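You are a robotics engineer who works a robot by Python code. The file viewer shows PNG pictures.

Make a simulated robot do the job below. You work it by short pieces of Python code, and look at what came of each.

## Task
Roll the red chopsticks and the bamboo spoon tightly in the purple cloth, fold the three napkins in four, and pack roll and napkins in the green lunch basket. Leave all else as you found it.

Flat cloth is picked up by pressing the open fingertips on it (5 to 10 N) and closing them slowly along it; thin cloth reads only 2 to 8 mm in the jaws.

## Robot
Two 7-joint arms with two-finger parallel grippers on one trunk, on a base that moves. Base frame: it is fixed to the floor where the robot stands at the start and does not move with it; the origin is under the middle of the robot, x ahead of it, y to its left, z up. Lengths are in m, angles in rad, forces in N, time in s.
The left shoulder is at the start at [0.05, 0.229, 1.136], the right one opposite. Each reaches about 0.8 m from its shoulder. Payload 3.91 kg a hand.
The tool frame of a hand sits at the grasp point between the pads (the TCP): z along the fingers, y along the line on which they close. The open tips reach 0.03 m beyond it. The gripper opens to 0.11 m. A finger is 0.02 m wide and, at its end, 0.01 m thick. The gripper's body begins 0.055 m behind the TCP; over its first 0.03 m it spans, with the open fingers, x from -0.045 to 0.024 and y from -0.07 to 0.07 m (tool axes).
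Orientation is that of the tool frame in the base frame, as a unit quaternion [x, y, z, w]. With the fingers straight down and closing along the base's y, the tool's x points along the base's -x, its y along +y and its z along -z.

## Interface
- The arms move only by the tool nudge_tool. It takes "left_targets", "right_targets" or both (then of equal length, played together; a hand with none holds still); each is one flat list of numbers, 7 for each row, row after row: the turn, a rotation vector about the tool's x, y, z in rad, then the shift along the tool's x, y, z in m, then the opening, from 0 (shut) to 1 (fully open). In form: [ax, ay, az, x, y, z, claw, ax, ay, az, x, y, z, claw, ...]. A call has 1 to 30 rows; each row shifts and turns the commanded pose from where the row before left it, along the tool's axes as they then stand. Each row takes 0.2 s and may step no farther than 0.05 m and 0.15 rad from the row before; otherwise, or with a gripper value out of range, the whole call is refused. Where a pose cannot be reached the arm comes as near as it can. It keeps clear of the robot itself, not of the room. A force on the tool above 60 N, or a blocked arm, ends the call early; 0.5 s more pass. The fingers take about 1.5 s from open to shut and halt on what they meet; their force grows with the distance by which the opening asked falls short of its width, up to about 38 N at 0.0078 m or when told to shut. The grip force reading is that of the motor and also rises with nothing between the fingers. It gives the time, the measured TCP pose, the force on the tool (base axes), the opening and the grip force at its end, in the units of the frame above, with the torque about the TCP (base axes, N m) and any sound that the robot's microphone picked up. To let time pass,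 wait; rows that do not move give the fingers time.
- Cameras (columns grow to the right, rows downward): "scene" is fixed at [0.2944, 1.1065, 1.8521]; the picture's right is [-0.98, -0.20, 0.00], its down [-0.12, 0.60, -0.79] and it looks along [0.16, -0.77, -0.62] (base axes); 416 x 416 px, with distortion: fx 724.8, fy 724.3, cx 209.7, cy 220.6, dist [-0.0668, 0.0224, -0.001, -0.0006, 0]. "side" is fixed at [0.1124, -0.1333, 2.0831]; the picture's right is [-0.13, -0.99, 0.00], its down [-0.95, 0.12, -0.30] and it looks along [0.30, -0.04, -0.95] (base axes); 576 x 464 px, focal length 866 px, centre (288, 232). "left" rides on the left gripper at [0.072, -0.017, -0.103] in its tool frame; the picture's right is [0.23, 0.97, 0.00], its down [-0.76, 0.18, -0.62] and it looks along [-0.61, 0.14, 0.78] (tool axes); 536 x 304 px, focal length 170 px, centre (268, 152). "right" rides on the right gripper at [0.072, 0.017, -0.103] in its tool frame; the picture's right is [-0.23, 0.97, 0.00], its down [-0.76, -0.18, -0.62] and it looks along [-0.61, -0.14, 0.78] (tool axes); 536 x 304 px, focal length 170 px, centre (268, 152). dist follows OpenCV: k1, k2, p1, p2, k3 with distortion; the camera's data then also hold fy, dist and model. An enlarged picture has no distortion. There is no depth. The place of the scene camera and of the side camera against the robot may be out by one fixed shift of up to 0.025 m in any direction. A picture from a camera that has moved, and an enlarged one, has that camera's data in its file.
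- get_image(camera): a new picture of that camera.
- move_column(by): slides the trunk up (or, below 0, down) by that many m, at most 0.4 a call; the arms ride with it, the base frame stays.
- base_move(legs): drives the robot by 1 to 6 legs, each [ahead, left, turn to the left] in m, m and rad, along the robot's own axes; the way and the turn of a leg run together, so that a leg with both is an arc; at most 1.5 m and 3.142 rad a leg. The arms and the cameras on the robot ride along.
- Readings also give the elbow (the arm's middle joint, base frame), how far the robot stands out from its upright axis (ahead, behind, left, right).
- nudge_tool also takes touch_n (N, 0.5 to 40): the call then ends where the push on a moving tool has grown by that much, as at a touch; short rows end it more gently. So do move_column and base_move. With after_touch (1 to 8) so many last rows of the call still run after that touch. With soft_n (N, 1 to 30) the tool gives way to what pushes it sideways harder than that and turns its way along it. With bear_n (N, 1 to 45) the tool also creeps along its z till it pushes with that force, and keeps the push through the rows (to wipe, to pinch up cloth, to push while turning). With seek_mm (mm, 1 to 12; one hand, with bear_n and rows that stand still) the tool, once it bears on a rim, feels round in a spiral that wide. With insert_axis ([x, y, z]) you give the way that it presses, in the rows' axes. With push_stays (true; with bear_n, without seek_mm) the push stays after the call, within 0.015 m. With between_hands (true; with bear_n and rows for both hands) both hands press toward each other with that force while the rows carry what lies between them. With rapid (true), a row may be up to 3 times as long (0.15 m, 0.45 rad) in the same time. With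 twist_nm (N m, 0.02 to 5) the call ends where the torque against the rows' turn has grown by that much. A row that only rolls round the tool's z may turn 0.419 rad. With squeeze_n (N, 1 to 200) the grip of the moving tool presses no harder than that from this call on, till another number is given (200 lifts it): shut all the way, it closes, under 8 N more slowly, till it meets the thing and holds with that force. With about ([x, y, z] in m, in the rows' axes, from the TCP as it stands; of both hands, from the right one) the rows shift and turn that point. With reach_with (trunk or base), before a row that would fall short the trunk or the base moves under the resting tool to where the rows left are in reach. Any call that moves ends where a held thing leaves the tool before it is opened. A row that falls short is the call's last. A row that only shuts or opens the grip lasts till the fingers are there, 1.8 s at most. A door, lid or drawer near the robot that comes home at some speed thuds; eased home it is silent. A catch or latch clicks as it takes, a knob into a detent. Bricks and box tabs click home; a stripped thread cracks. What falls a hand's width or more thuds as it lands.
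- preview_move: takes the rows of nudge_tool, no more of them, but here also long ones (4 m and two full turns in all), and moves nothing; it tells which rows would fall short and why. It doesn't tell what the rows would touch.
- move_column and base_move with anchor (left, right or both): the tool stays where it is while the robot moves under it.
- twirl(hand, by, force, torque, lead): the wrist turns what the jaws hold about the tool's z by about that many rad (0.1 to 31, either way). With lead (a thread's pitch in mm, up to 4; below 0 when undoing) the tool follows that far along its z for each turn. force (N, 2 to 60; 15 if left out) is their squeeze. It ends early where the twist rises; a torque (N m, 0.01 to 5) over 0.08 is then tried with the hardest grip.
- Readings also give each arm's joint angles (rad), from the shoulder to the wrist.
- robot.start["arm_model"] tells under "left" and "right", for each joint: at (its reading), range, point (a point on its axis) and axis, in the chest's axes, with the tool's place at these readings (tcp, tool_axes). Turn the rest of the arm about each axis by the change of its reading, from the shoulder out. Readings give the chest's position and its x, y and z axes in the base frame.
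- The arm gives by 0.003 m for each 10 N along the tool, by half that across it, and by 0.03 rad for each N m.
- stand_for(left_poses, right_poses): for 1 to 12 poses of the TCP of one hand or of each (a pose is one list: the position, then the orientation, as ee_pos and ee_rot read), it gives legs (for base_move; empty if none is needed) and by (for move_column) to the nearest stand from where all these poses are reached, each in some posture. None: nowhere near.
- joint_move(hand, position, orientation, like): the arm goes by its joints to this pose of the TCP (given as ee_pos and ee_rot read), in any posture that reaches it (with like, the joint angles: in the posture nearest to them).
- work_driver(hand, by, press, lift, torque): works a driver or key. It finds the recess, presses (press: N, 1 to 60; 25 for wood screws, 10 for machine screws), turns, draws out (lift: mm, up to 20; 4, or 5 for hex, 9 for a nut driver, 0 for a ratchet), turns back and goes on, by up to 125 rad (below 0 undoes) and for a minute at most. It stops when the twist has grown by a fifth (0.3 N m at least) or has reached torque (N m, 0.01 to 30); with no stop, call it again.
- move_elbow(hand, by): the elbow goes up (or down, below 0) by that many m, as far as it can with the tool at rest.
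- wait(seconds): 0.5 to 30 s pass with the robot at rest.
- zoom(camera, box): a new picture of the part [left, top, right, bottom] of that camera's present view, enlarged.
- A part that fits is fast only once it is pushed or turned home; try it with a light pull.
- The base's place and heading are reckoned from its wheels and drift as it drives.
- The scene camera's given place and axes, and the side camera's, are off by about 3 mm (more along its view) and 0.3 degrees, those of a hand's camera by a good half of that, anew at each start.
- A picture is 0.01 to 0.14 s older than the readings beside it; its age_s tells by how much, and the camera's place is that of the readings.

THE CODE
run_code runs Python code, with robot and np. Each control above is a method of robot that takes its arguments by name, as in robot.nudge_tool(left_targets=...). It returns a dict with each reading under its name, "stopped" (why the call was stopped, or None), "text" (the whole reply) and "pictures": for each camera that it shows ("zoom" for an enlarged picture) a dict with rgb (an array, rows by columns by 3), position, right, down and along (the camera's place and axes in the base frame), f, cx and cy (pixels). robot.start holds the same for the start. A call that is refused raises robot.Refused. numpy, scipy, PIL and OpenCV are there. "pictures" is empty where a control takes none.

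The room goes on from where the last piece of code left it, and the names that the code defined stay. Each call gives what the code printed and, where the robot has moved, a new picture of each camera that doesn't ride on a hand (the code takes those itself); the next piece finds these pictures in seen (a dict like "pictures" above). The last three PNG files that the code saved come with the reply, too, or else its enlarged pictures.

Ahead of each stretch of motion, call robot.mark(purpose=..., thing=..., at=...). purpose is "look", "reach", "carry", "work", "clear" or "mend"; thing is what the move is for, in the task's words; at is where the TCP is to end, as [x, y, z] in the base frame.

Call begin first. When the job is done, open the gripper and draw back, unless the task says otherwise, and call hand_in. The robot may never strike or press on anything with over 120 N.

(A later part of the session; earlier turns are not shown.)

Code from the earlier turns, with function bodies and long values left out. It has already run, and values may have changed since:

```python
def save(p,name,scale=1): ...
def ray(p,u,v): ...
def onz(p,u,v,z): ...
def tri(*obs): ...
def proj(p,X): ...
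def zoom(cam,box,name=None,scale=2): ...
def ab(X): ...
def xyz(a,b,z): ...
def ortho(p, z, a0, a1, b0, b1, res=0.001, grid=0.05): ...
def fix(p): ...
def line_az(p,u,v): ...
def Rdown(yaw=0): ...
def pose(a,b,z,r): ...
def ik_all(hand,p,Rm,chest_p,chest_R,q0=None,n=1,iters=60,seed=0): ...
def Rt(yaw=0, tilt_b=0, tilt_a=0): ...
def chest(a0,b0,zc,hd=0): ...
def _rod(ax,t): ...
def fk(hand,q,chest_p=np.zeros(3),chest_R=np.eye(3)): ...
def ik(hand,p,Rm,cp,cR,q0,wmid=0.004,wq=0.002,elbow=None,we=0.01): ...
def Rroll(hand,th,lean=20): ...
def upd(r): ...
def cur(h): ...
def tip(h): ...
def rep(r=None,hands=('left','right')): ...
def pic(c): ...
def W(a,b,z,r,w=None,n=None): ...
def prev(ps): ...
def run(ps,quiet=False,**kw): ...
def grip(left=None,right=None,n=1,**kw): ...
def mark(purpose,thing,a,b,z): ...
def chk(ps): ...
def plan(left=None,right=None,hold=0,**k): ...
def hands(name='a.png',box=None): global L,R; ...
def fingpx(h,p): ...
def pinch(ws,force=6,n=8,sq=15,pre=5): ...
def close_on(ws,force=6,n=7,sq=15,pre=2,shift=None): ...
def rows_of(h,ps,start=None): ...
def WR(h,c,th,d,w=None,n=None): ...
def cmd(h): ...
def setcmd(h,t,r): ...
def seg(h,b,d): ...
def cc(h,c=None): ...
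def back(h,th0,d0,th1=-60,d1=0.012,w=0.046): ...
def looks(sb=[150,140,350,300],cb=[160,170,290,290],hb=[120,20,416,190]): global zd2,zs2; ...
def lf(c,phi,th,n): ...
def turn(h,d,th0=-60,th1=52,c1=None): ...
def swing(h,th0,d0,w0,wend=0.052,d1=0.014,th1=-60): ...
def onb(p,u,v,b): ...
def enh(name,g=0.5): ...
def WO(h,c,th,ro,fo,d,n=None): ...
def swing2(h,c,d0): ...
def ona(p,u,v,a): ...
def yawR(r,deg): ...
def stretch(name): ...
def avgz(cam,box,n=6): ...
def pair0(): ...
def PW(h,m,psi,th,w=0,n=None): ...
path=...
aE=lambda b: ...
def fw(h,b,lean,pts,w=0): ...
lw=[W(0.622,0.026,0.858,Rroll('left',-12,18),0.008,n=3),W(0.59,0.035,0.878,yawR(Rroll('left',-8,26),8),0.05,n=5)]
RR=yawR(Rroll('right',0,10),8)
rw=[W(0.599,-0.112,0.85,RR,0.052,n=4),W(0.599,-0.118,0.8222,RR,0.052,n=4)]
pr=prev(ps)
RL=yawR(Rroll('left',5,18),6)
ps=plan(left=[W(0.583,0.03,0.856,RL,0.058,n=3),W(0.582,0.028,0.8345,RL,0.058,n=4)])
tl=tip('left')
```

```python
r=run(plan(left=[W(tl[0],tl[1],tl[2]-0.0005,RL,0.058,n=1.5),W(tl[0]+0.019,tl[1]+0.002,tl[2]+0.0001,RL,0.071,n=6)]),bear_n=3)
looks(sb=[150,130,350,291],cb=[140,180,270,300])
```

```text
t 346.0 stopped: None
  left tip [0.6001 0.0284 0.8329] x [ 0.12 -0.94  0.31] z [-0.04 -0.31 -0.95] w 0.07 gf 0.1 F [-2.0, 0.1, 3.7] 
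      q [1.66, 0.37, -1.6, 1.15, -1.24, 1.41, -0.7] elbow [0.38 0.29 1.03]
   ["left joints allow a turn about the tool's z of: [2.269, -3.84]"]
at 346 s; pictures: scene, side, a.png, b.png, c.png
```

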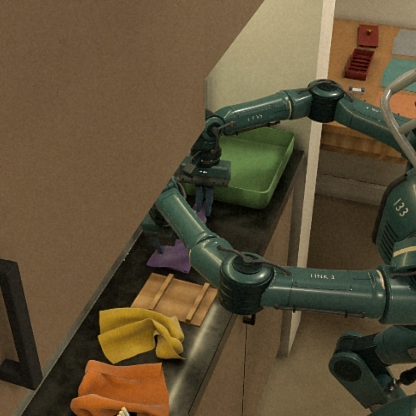

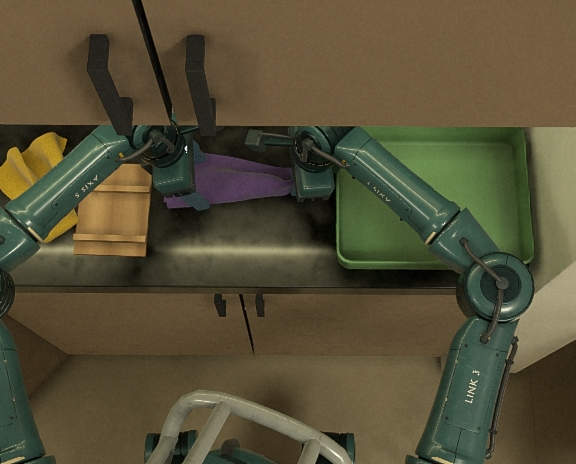

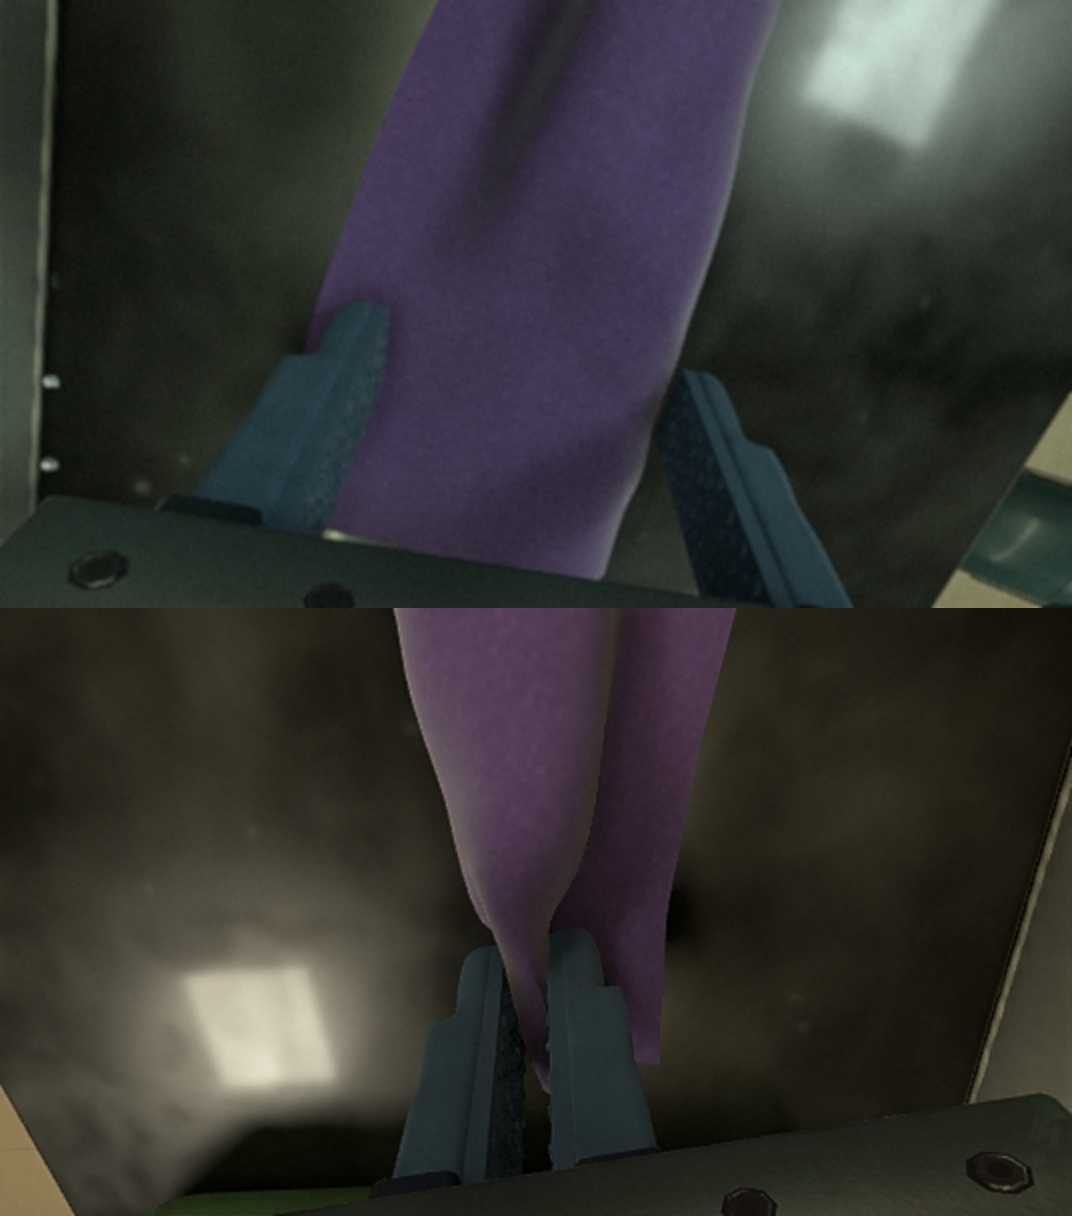

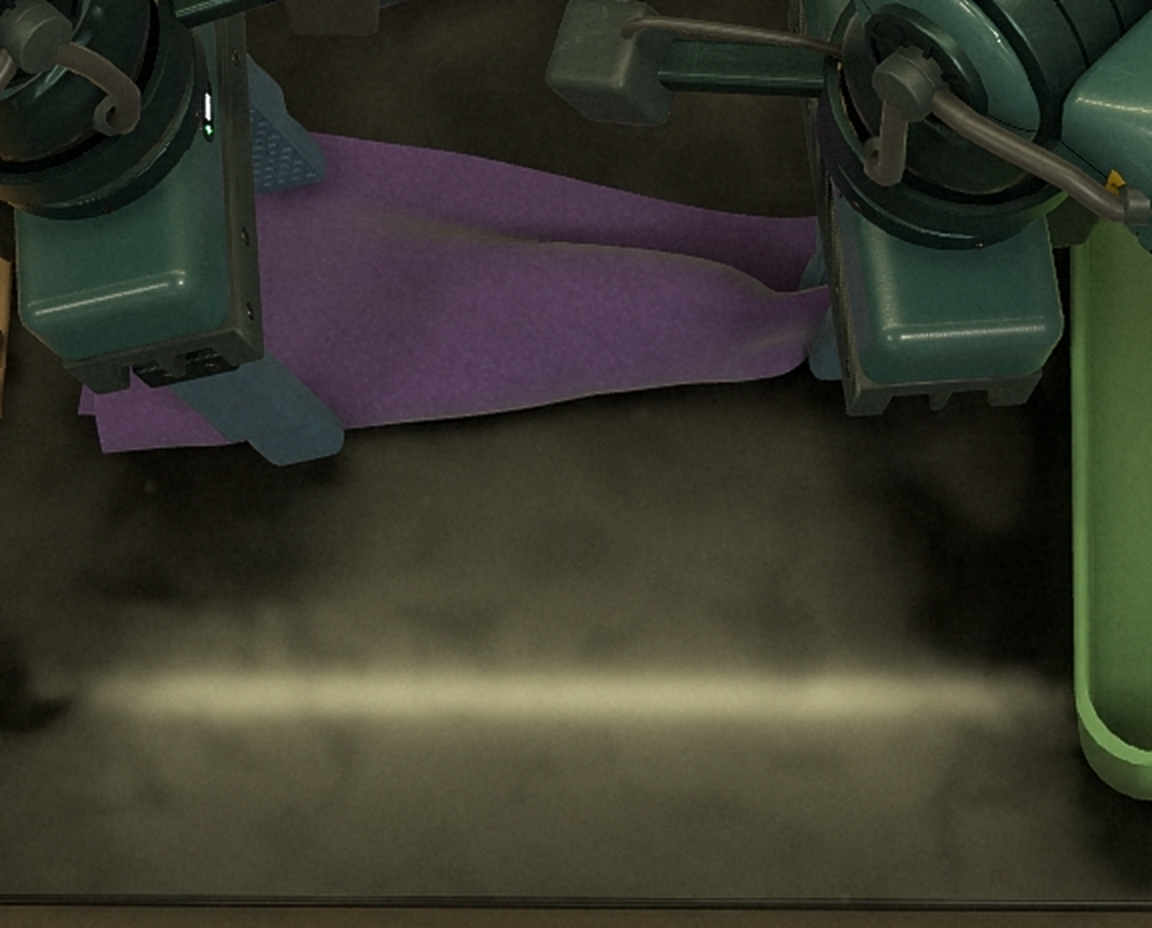

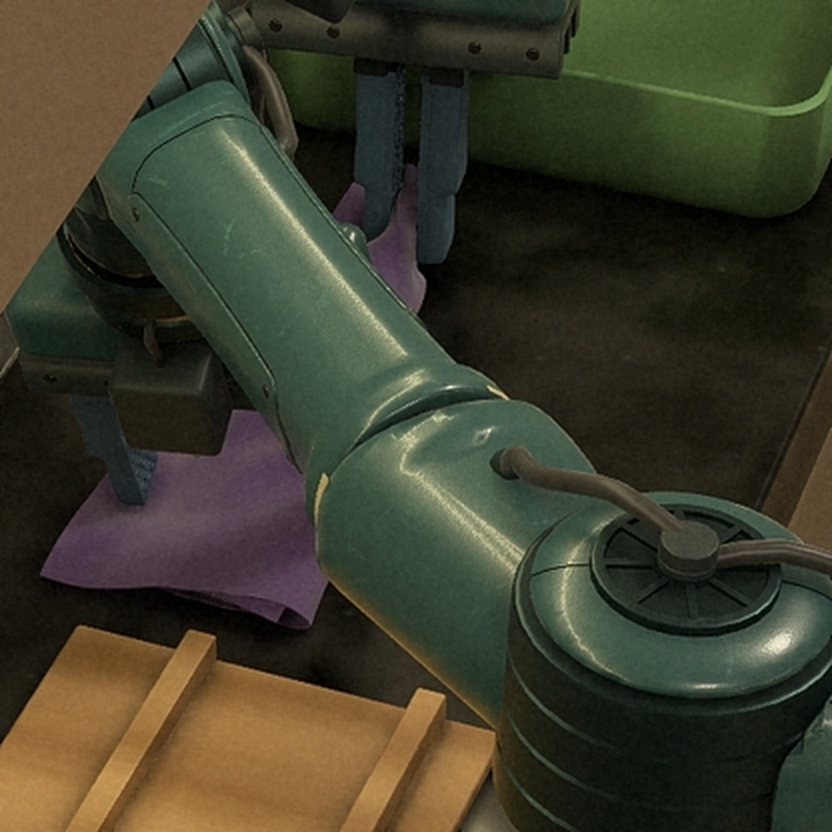

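```python
tr=tip('right');tl=tip('left')
mark('reach','the roll, at its middle',0.596,0.004,0.86)
RL=yawR(Rroll('left',0,6),2)
rw=[W(tr[0],tr[1],tr[2]+0.002,cur('right')[1],0.036,n=3),W(tr[0]-0.01,-0.122,0.875,Rroll('right',-5,12),0.04,n=3),W(0.50,-0.20,0.95,Rroll('right',-8,14),0.04,n=6)]
lw=[W(tl[0],tl[1],tl[2]+0.003,yawR(Rroll('left',3,18),6),0.07,n=3),W(0.599,0.026,0.8355,yawR(Rroll('left',1,17),5),0.068,n=4),W(0.596,0.004,0.8305,RL,0.06,n=5)]
ps=plan(left=lw,right=rw);pr=prev(ps)
if 'every row is in reach' in pr['text']:
    r=run(ps)
    r=run(plan(left=[W(0.596,0.004,0.8288,RL,0.0,n=9)],hold=4,ease=False),squeeze_n=15)
    looks(sb=[150,130,350,291],cb=[140,180,270,300])
```

```text
preview [14, 14] every row is in reach
t 349.3 stopped: None
  left tip [0.5968 0.0047 0.8301] x [ 0.03 -0.99  0.1 ] z [ 0.   -0.1  -0.99] w 0.0601 gf 0.0 F [-0.2, -0.3, -0.1] 
      q [1.72, 0.22, -1.68, 1.12, -1.34, 1.48, -0.65] elbow [0.39 0.25 1.05]
  right tip [ 0.501  -0.2003  0.9503] x [-0.04  0.97  0.24] z [ 0.13  0.24 -0.96] w 0.0385 gf 0.0 F [0.3, 0.7, -0.2] 
      q [1.88, 0.86, -1.47, 1.79, -1.27, 1.57, -0.61] elbow [ 0.3  -0.48  1.08]
   ["left joints allow a turn about the tool's z of: [2.269, -3.84]", "right joints allow a turn about the tool's z of: [3.665, -2.443]"]
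t 354.1 stopped: None
  left tip [0.5963 0.004  0.8299] x [ 0.03 -0.99  0.1 ] z [ 0.   -0.1  -0.99] w 0.0143 gf 13.3 F [-0.1, -0.2, 2.5] 
      q [1.72, 0.22, -1.68, 1.12, -1.35, 1.48, -0.65] elbow [0.39 0.25 1.05]
   ["left joints allow a turn about the tool's z of: [2.269, -3.665]"]
at 354 s; pictures: scene, side, a.png, b.png, c.png
```

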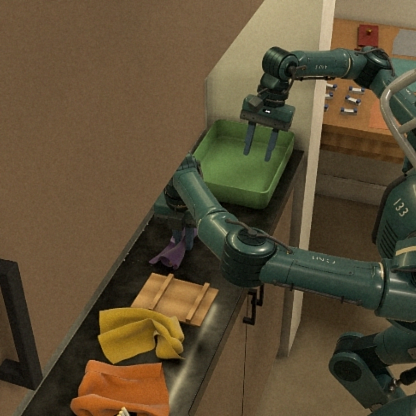

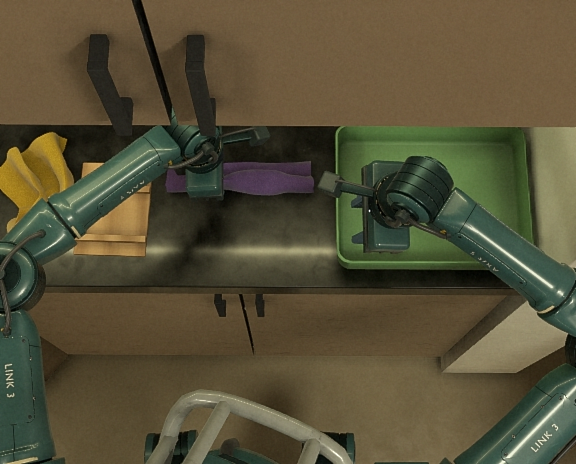

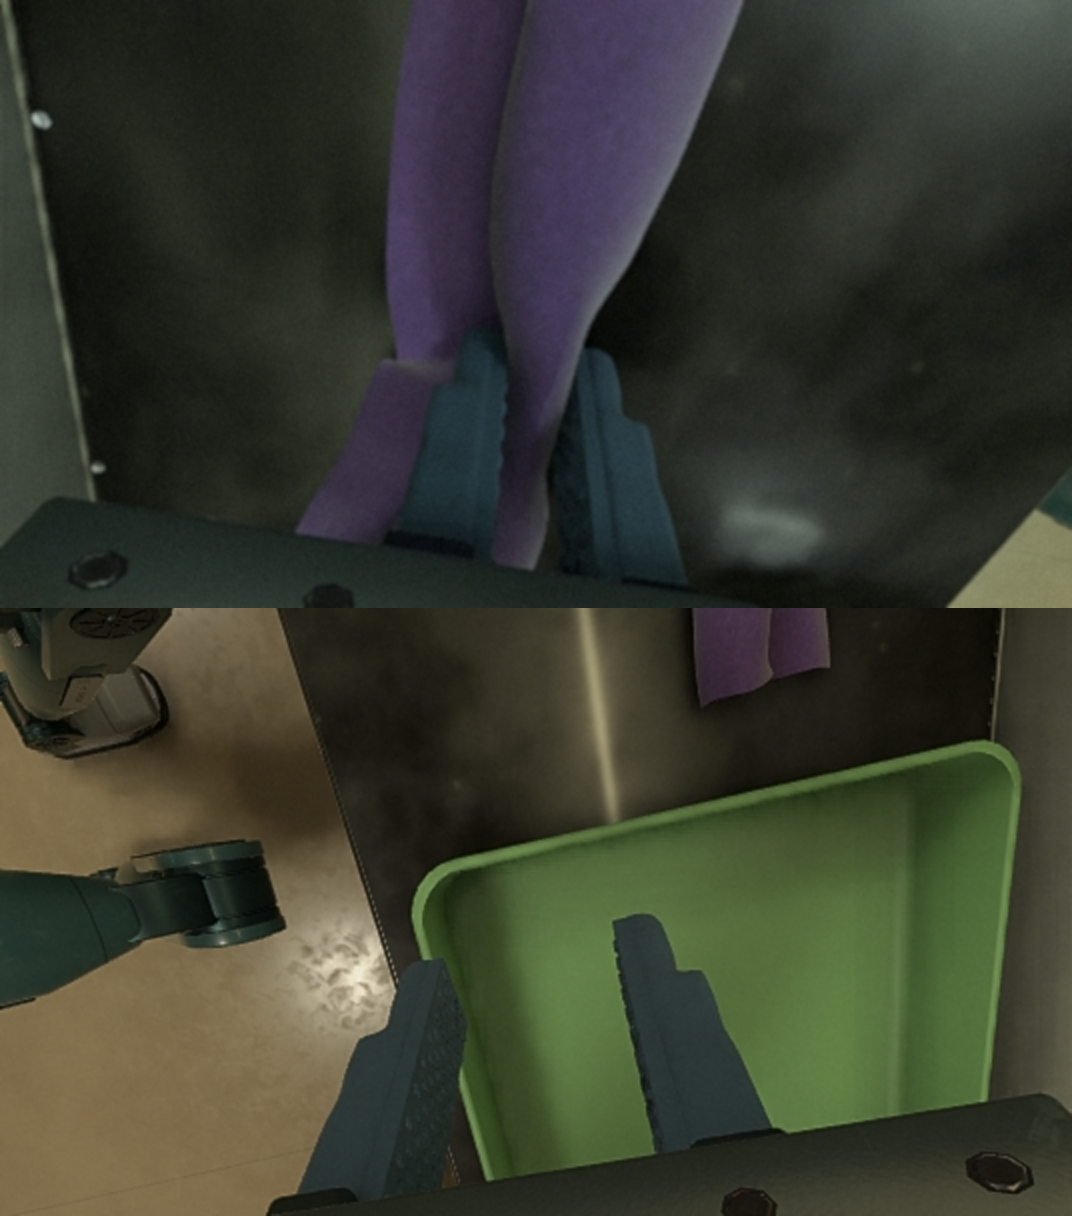

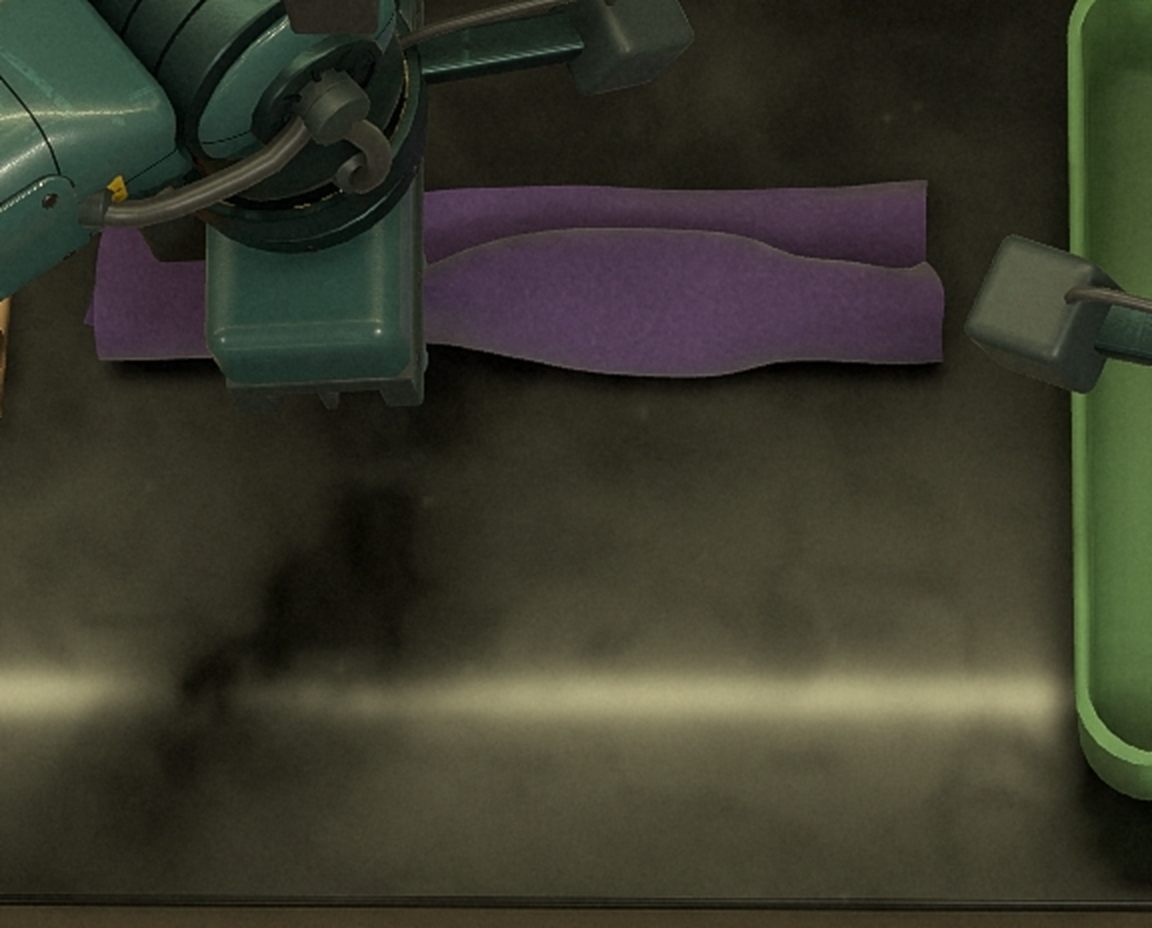

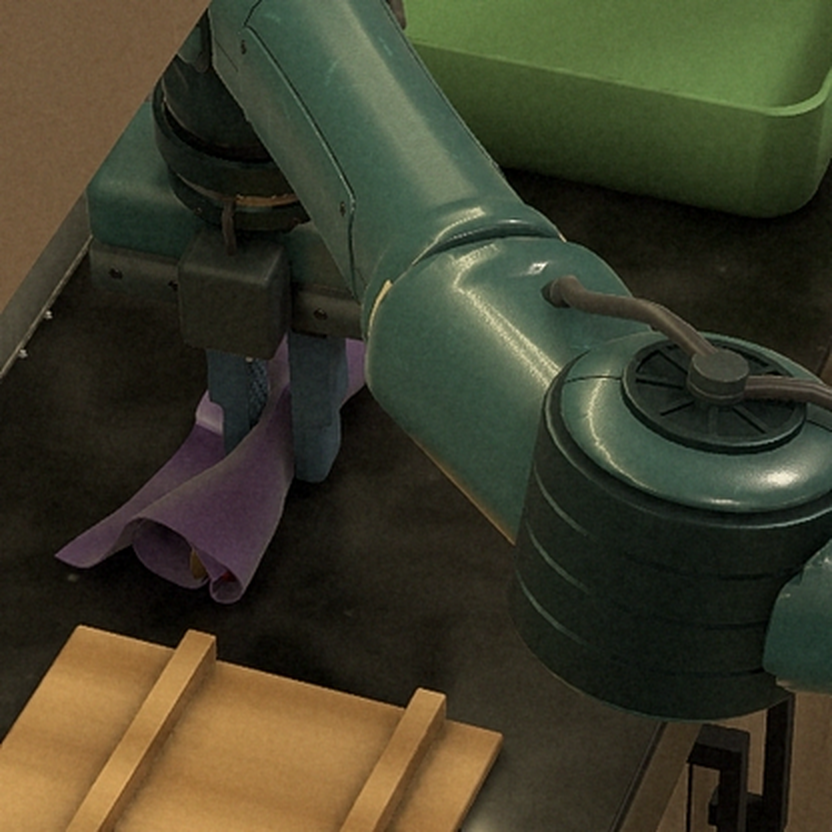

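```python
rep()
print(tip('left'),tip('right'))
import inspect
looks()
```

```text
t 354.1 stopped: None
  left tip [0.5963 0.004  0.8299] x [ 0.03 -0.99  0.1 ] z [ 0.   -0.1  -0.99] w 0.0143 gf 13.3 F [-0.1, -0.2, 2.5] 
      q [1.72, 0.22, -1.68, 1.12, -1.35, 1.48, -0.65] elbow [0.39 0.25 1.05]
  right tip [ 0.5012 -0.2002  0.9502] x [-0.04  0.97  0.24] z [ 0.13  0.24 -0.96] w 0.0385 gf 0.0 F [0.0, 0.8, 0.1] 
      q [1.88, 0.86, -1.47, 1.79, -1.27, 1.57, -0.61] elbow [ 0.3  -0.48  1.08]
   ["left joints allow a turn about the tool's z of: [2.269, -3.665]"]
[0.59632482 0.00400682 0.82986008] [ 0.50120708 -0.20015893  0.95024358]
at 354 s; pictures: a.png, b.png, c.png
```

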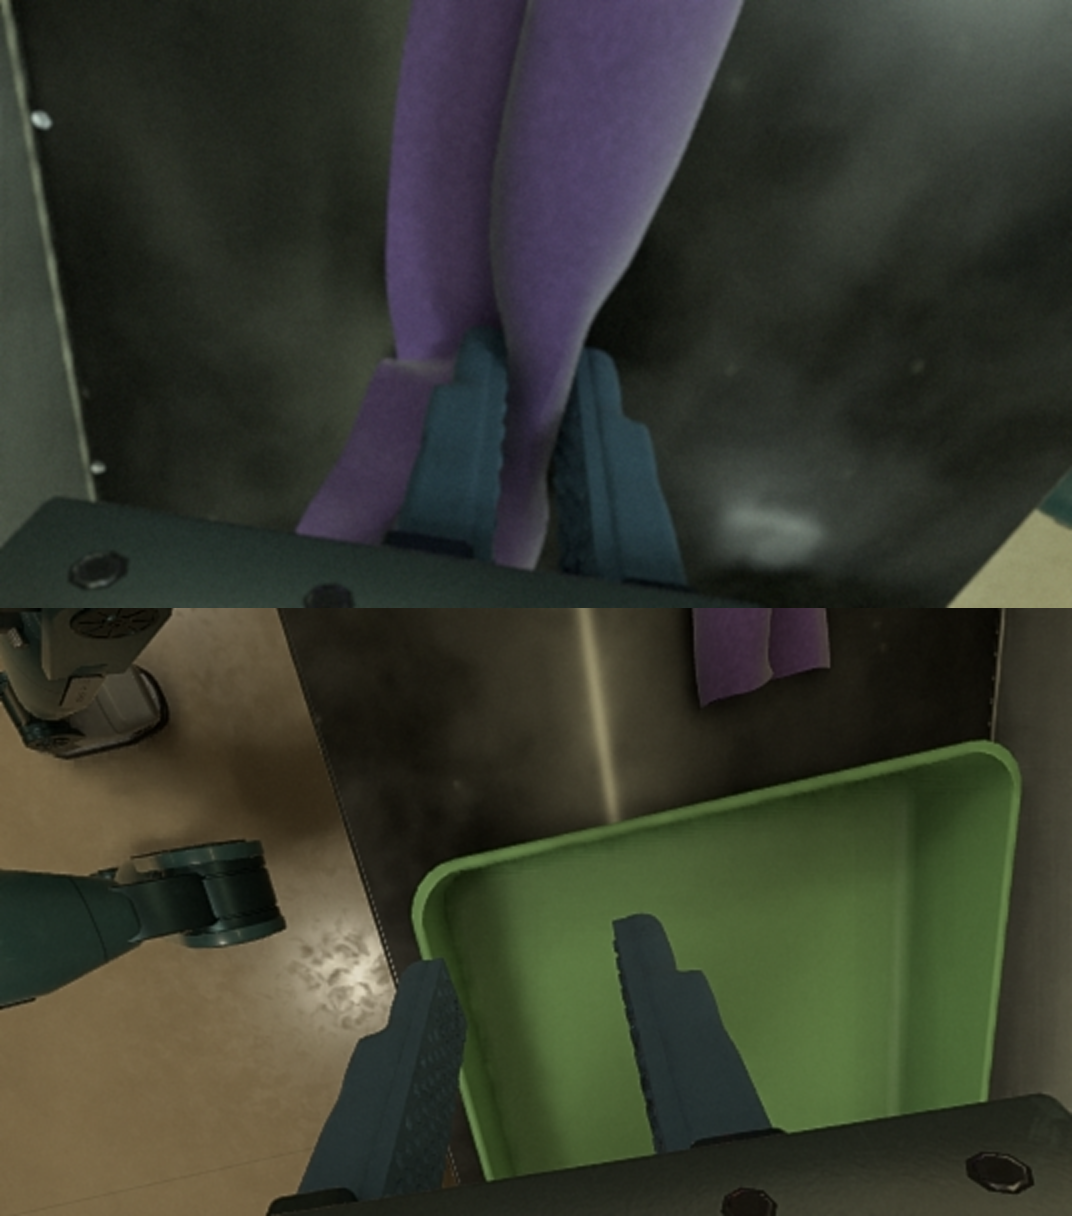

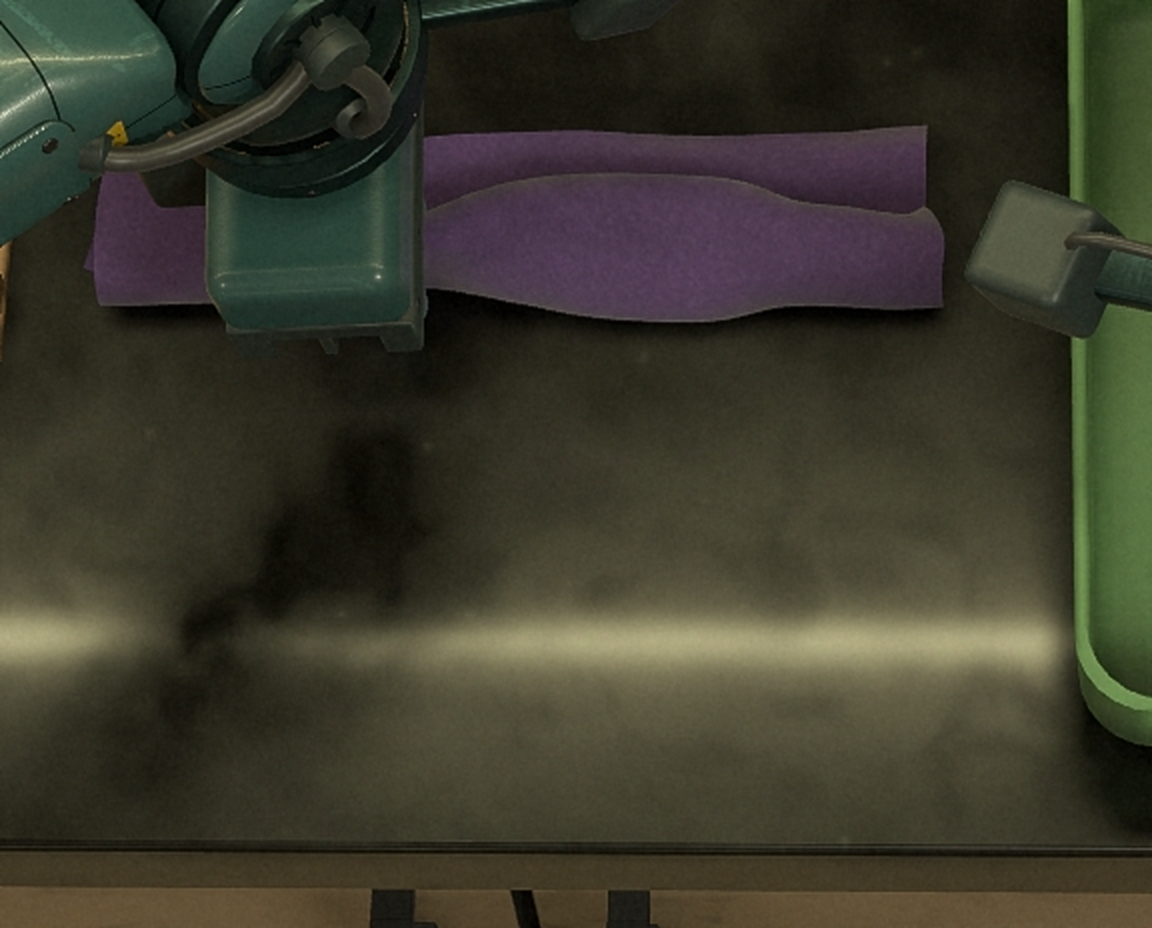

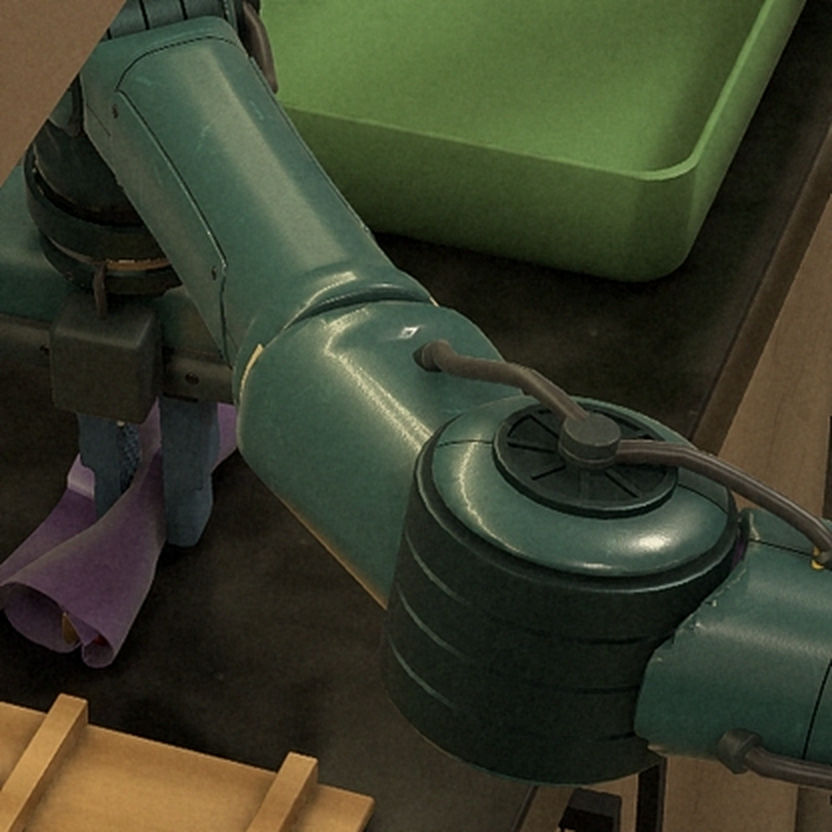

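```python
z1=zoom('scene',[148,235,203,290],'c.png',scale=2)
enh('c.png',0.6)
z2=zoom('right',[330,0,440,70],'b.png',scale=2); enh('b.png',0.6)
```

```text
at 354 s; pictures: c.png, b.png
```

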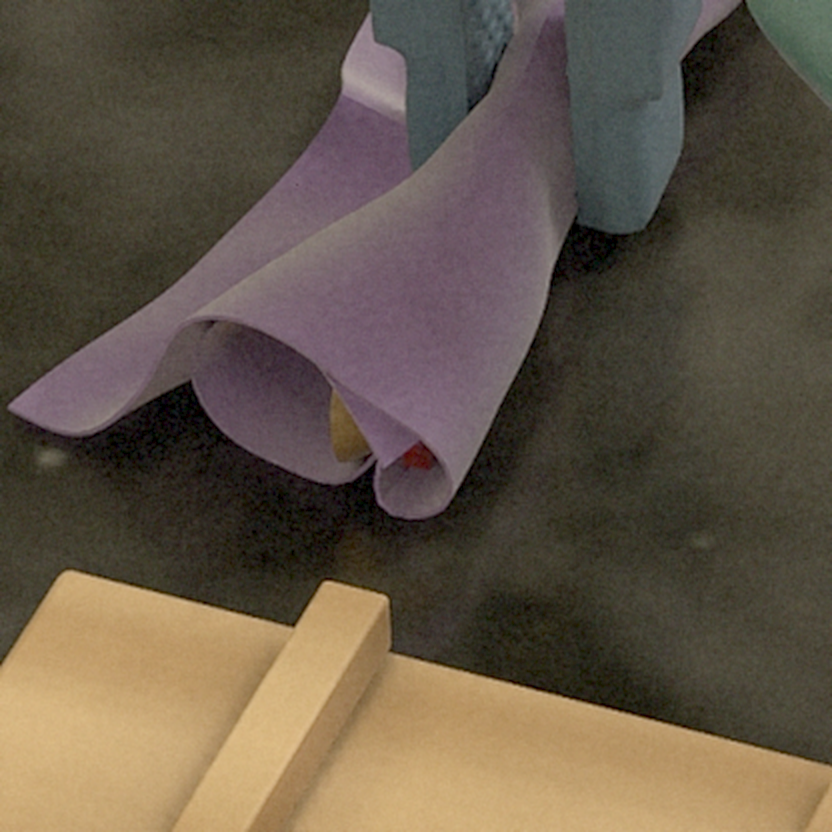

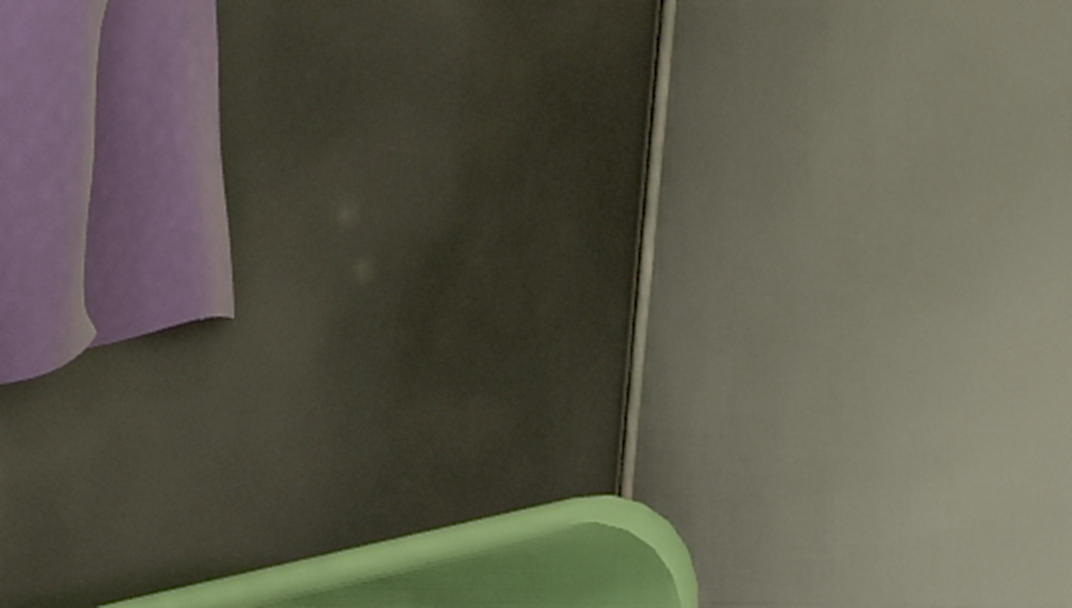

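```python
r0=yawR(Rroll('left',0,6),2)
mark('carry','roll of purple cloth, out of the folding area onto the rest',0.54,0.165,0.845)
ps=plan(left=[W(0.590,0.004,0.885,r0,0,n=6)])
run(ps,squeeze_n=15)
looks(cb=[140,170,270,290])
```

```text
t 356.0 stopped: None
  left tip [0.59   0.0049 0.8855] x [ 0.04 -0.99  0.11] z [ 0.01 -0.11 -0.99] w 0.0141 gf 12.6 F [-0.4, 0.1, -0.3] 
      q [1.8, 0.22, -1.64, 1.12, -1.3, 1.56, -0.63] elbow [0.39 0.25 1.07]
   ["left joints allow a turn about the tool's z of: [2.269, -4.014]"]
at 356 s; pictures: scene, side, a.png, b.png, c.png
```

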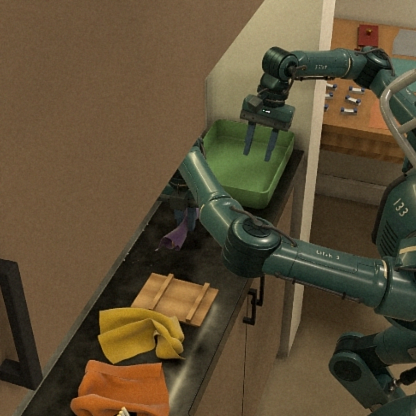

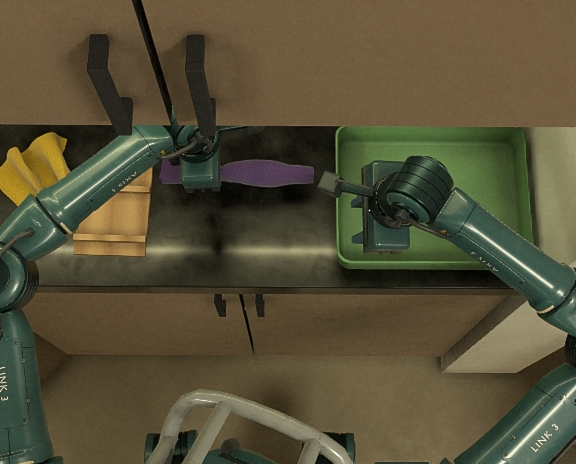

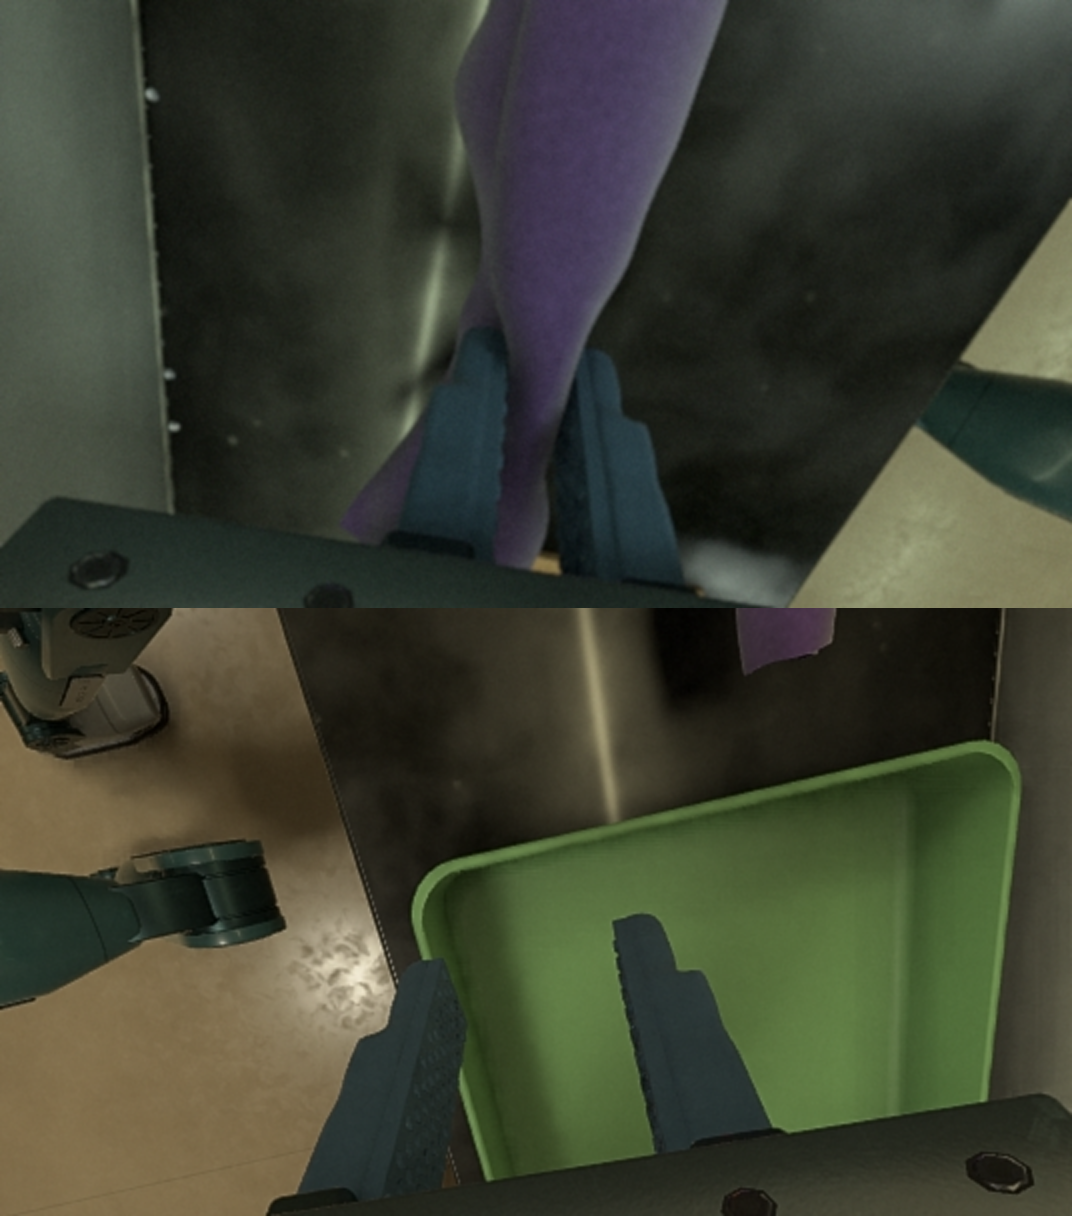

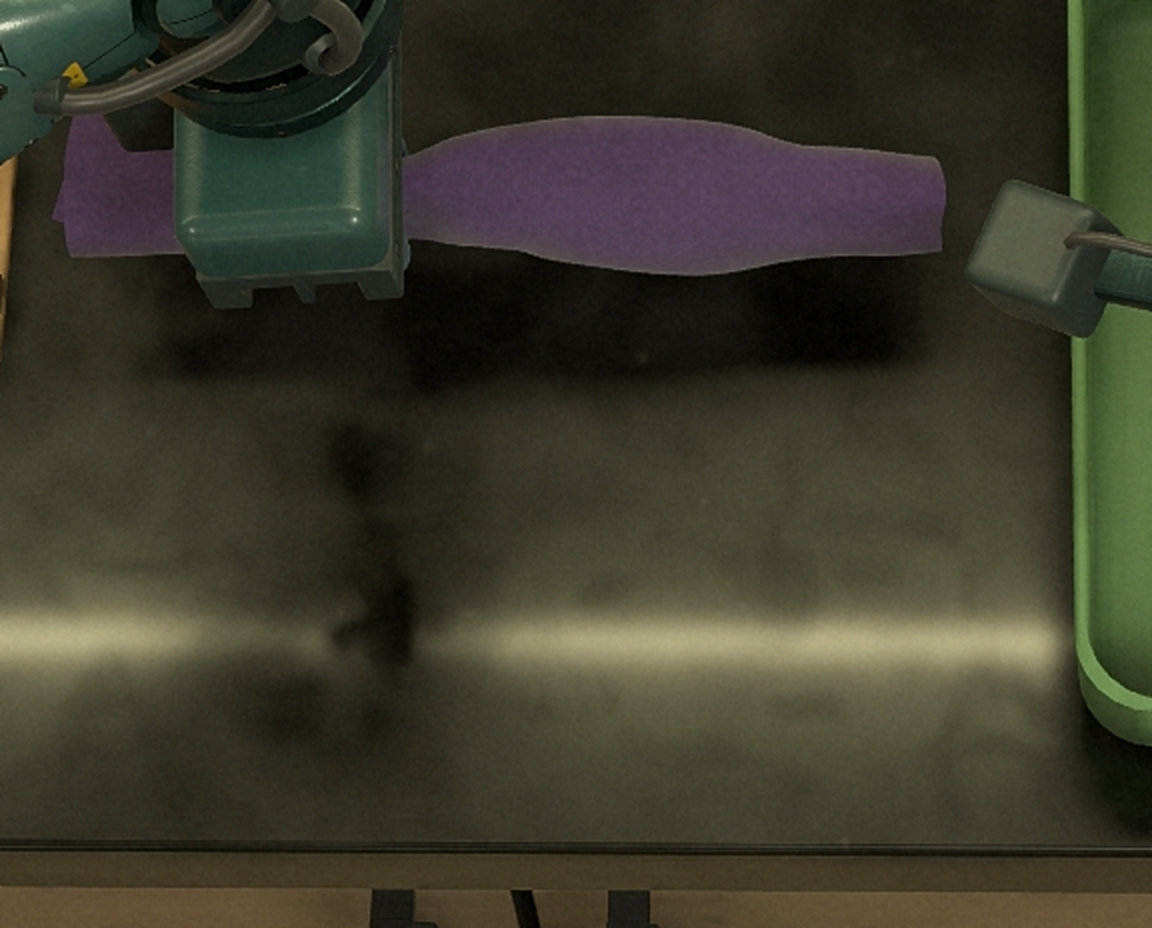

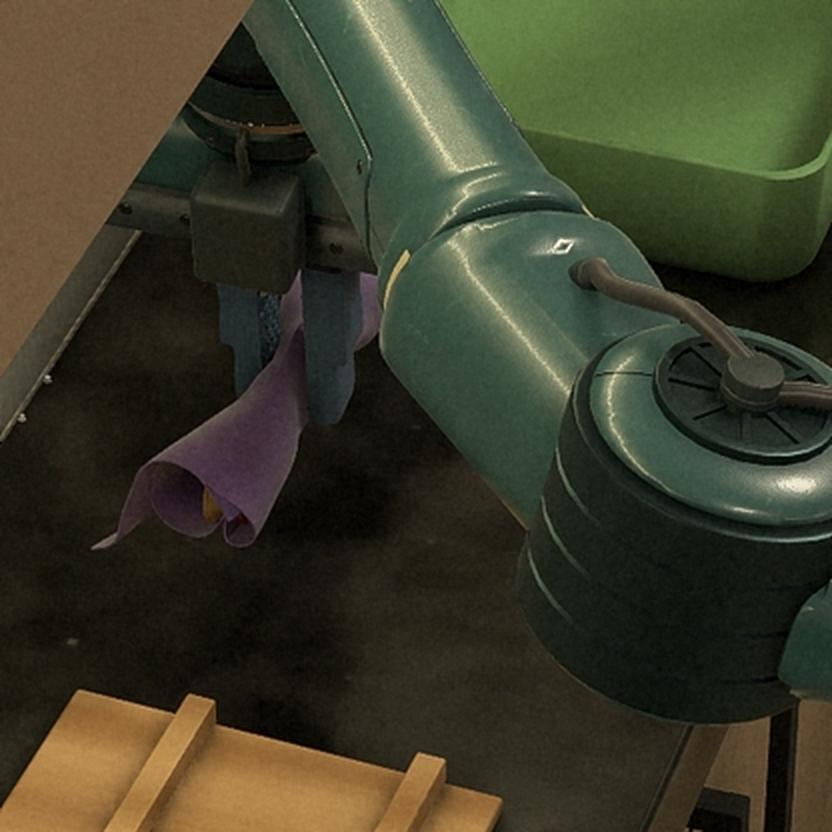

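```python
rep()
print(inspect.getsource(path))
r0=yawR(Rroll('left',0,6),2)
r90=yawR(Rroll('left',0,6),90)
ps=plan(left=[W(0.545,0.06,0.895,yawR(Rroll('left',0,6),45),0),W(0.535,0.125,0.895,r90,0)])
pr=prev(ps)
zs=fix(zoom('scene',[140,225,200,285],'c.png'));enh('c.png',0.6)
zd=fix(zoom('side',[50,150,190,280],'b.png'))
```

```text
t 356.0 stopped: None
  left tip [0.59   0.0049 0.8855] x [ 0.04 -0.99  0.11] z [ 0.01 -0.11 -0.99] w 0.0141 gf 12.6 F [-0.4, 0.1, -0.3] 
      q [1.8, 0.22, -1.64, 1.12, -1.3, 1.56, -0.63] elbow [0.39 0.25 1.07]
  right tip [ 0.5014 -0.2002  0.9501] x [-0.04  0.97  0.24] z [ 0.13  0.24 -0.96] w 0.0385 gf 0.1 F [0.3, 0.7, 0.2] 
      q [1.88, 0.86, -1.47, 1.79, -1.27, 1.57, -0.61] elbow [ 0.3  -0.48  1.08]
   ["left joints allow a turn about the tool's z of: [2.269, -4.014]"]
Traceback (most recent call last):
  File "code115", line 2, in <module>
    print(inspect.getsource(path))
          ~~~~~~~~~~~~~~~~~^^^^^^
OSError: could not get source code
at 356 s; pictures: none, as the robot has not moved
```

```python
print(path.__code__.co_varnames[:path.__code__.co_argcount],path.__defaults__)
r0=yawR(Rroll('left',0,6),2)
r90=yawR(Rroll('left',0,6),90)
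ps=plan(left=[W(0.545,0.06,0.895,yawR(Rroll('left',0,6),45),0),W(0.535,0.125,0.895,r90,0)])
pr=prev(ps)
zs=fix(zoom('scene',[140,225,200,285],'c.png'));enh('c.png',0.6)
zd=fix(zoom('side',[50,150,190,280],'b.png'))
```

```text
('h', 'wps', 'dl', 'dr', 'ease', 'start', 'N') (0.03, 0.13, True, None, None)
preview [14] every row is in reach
at 356 s; pictures: scene, side, c.png, b.png
```

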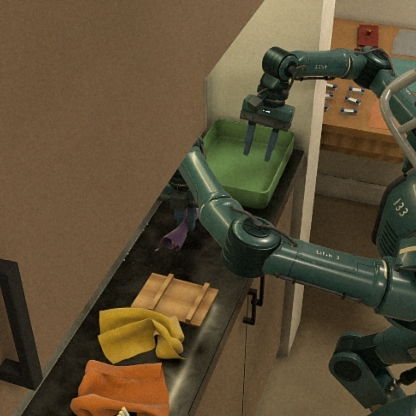

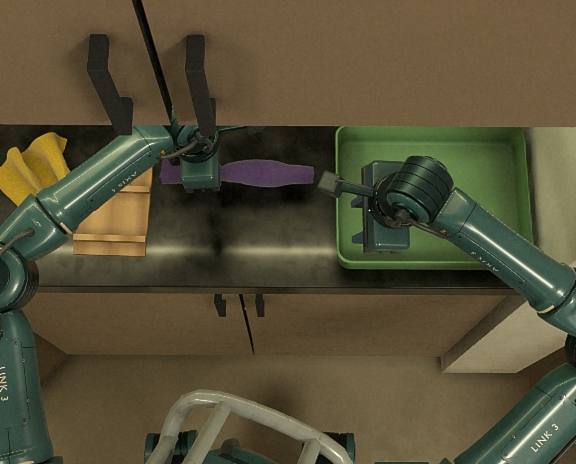

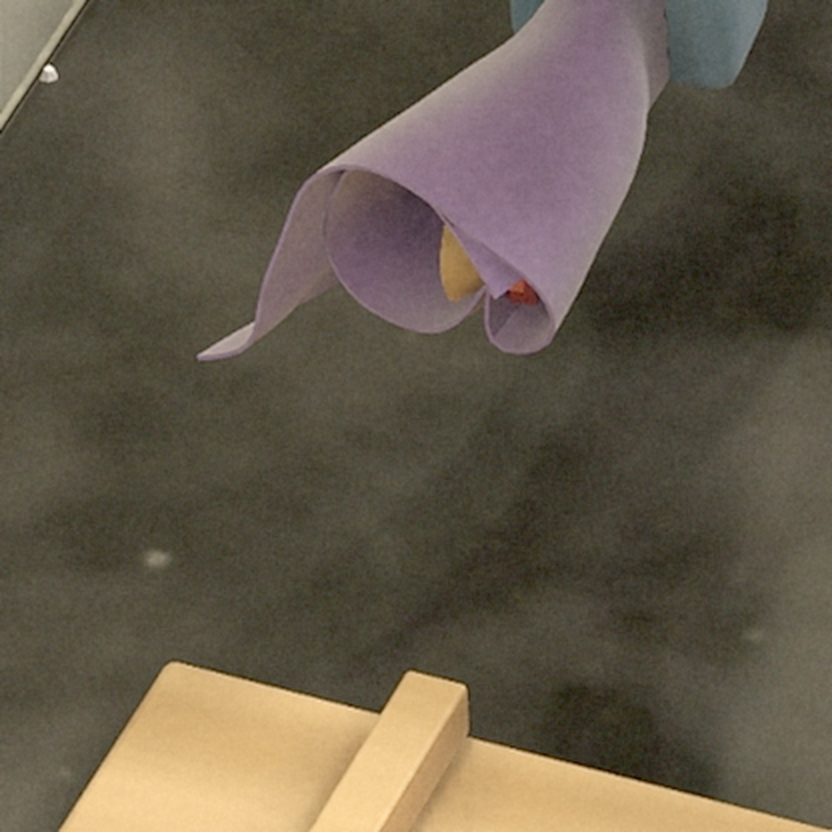

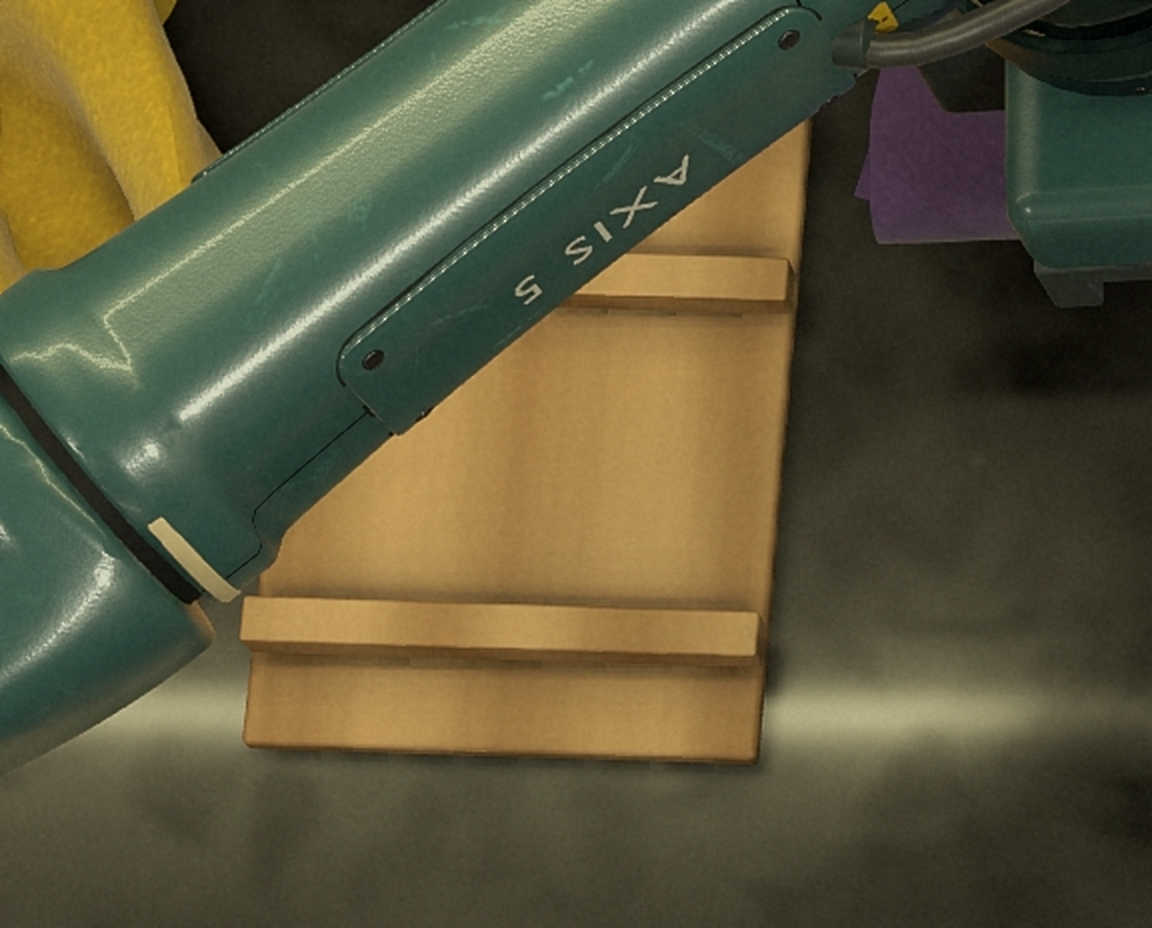

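```python
r90=yawR(Rroll('left',25,6),89)
ps=plan(left=[W(0.55,0.055,0.895,yawR(Rroll('left',8,6),42),0),W(0.535,0.115,0.888,yawR(Rroll('left',20,6),82),0),W(0.535,0.128,0.874,r90,0,n=3)])
pr=prev(ps)
if 'every row is in reach' in pr['text']:
    run(ps,squeeze_n=15)
    looks(sb=[40,130,200,280],cb=[110,230,240,350])
```

```text
preview [16] every row is in reach
t 359.9 stopped: None
  left tip [0.535  0.1276 0.8736] x [1.   0.02 0.09] z [ 0.09 -0.42 -0.9 ] w 0.0121 gf 13.3 F [-0.3, -0.8, -0.7] 
      q [1.81, 0.87, -1.69, 1.7, -1.18, 1.24, 0.78] elbow [0.29 0.43 1.06]
   ["left joints allow a turn about the tool's z of: [3.84, -2.269]"]
at 360 s; pictures: scene, side, a.png, b.png, c.png
```

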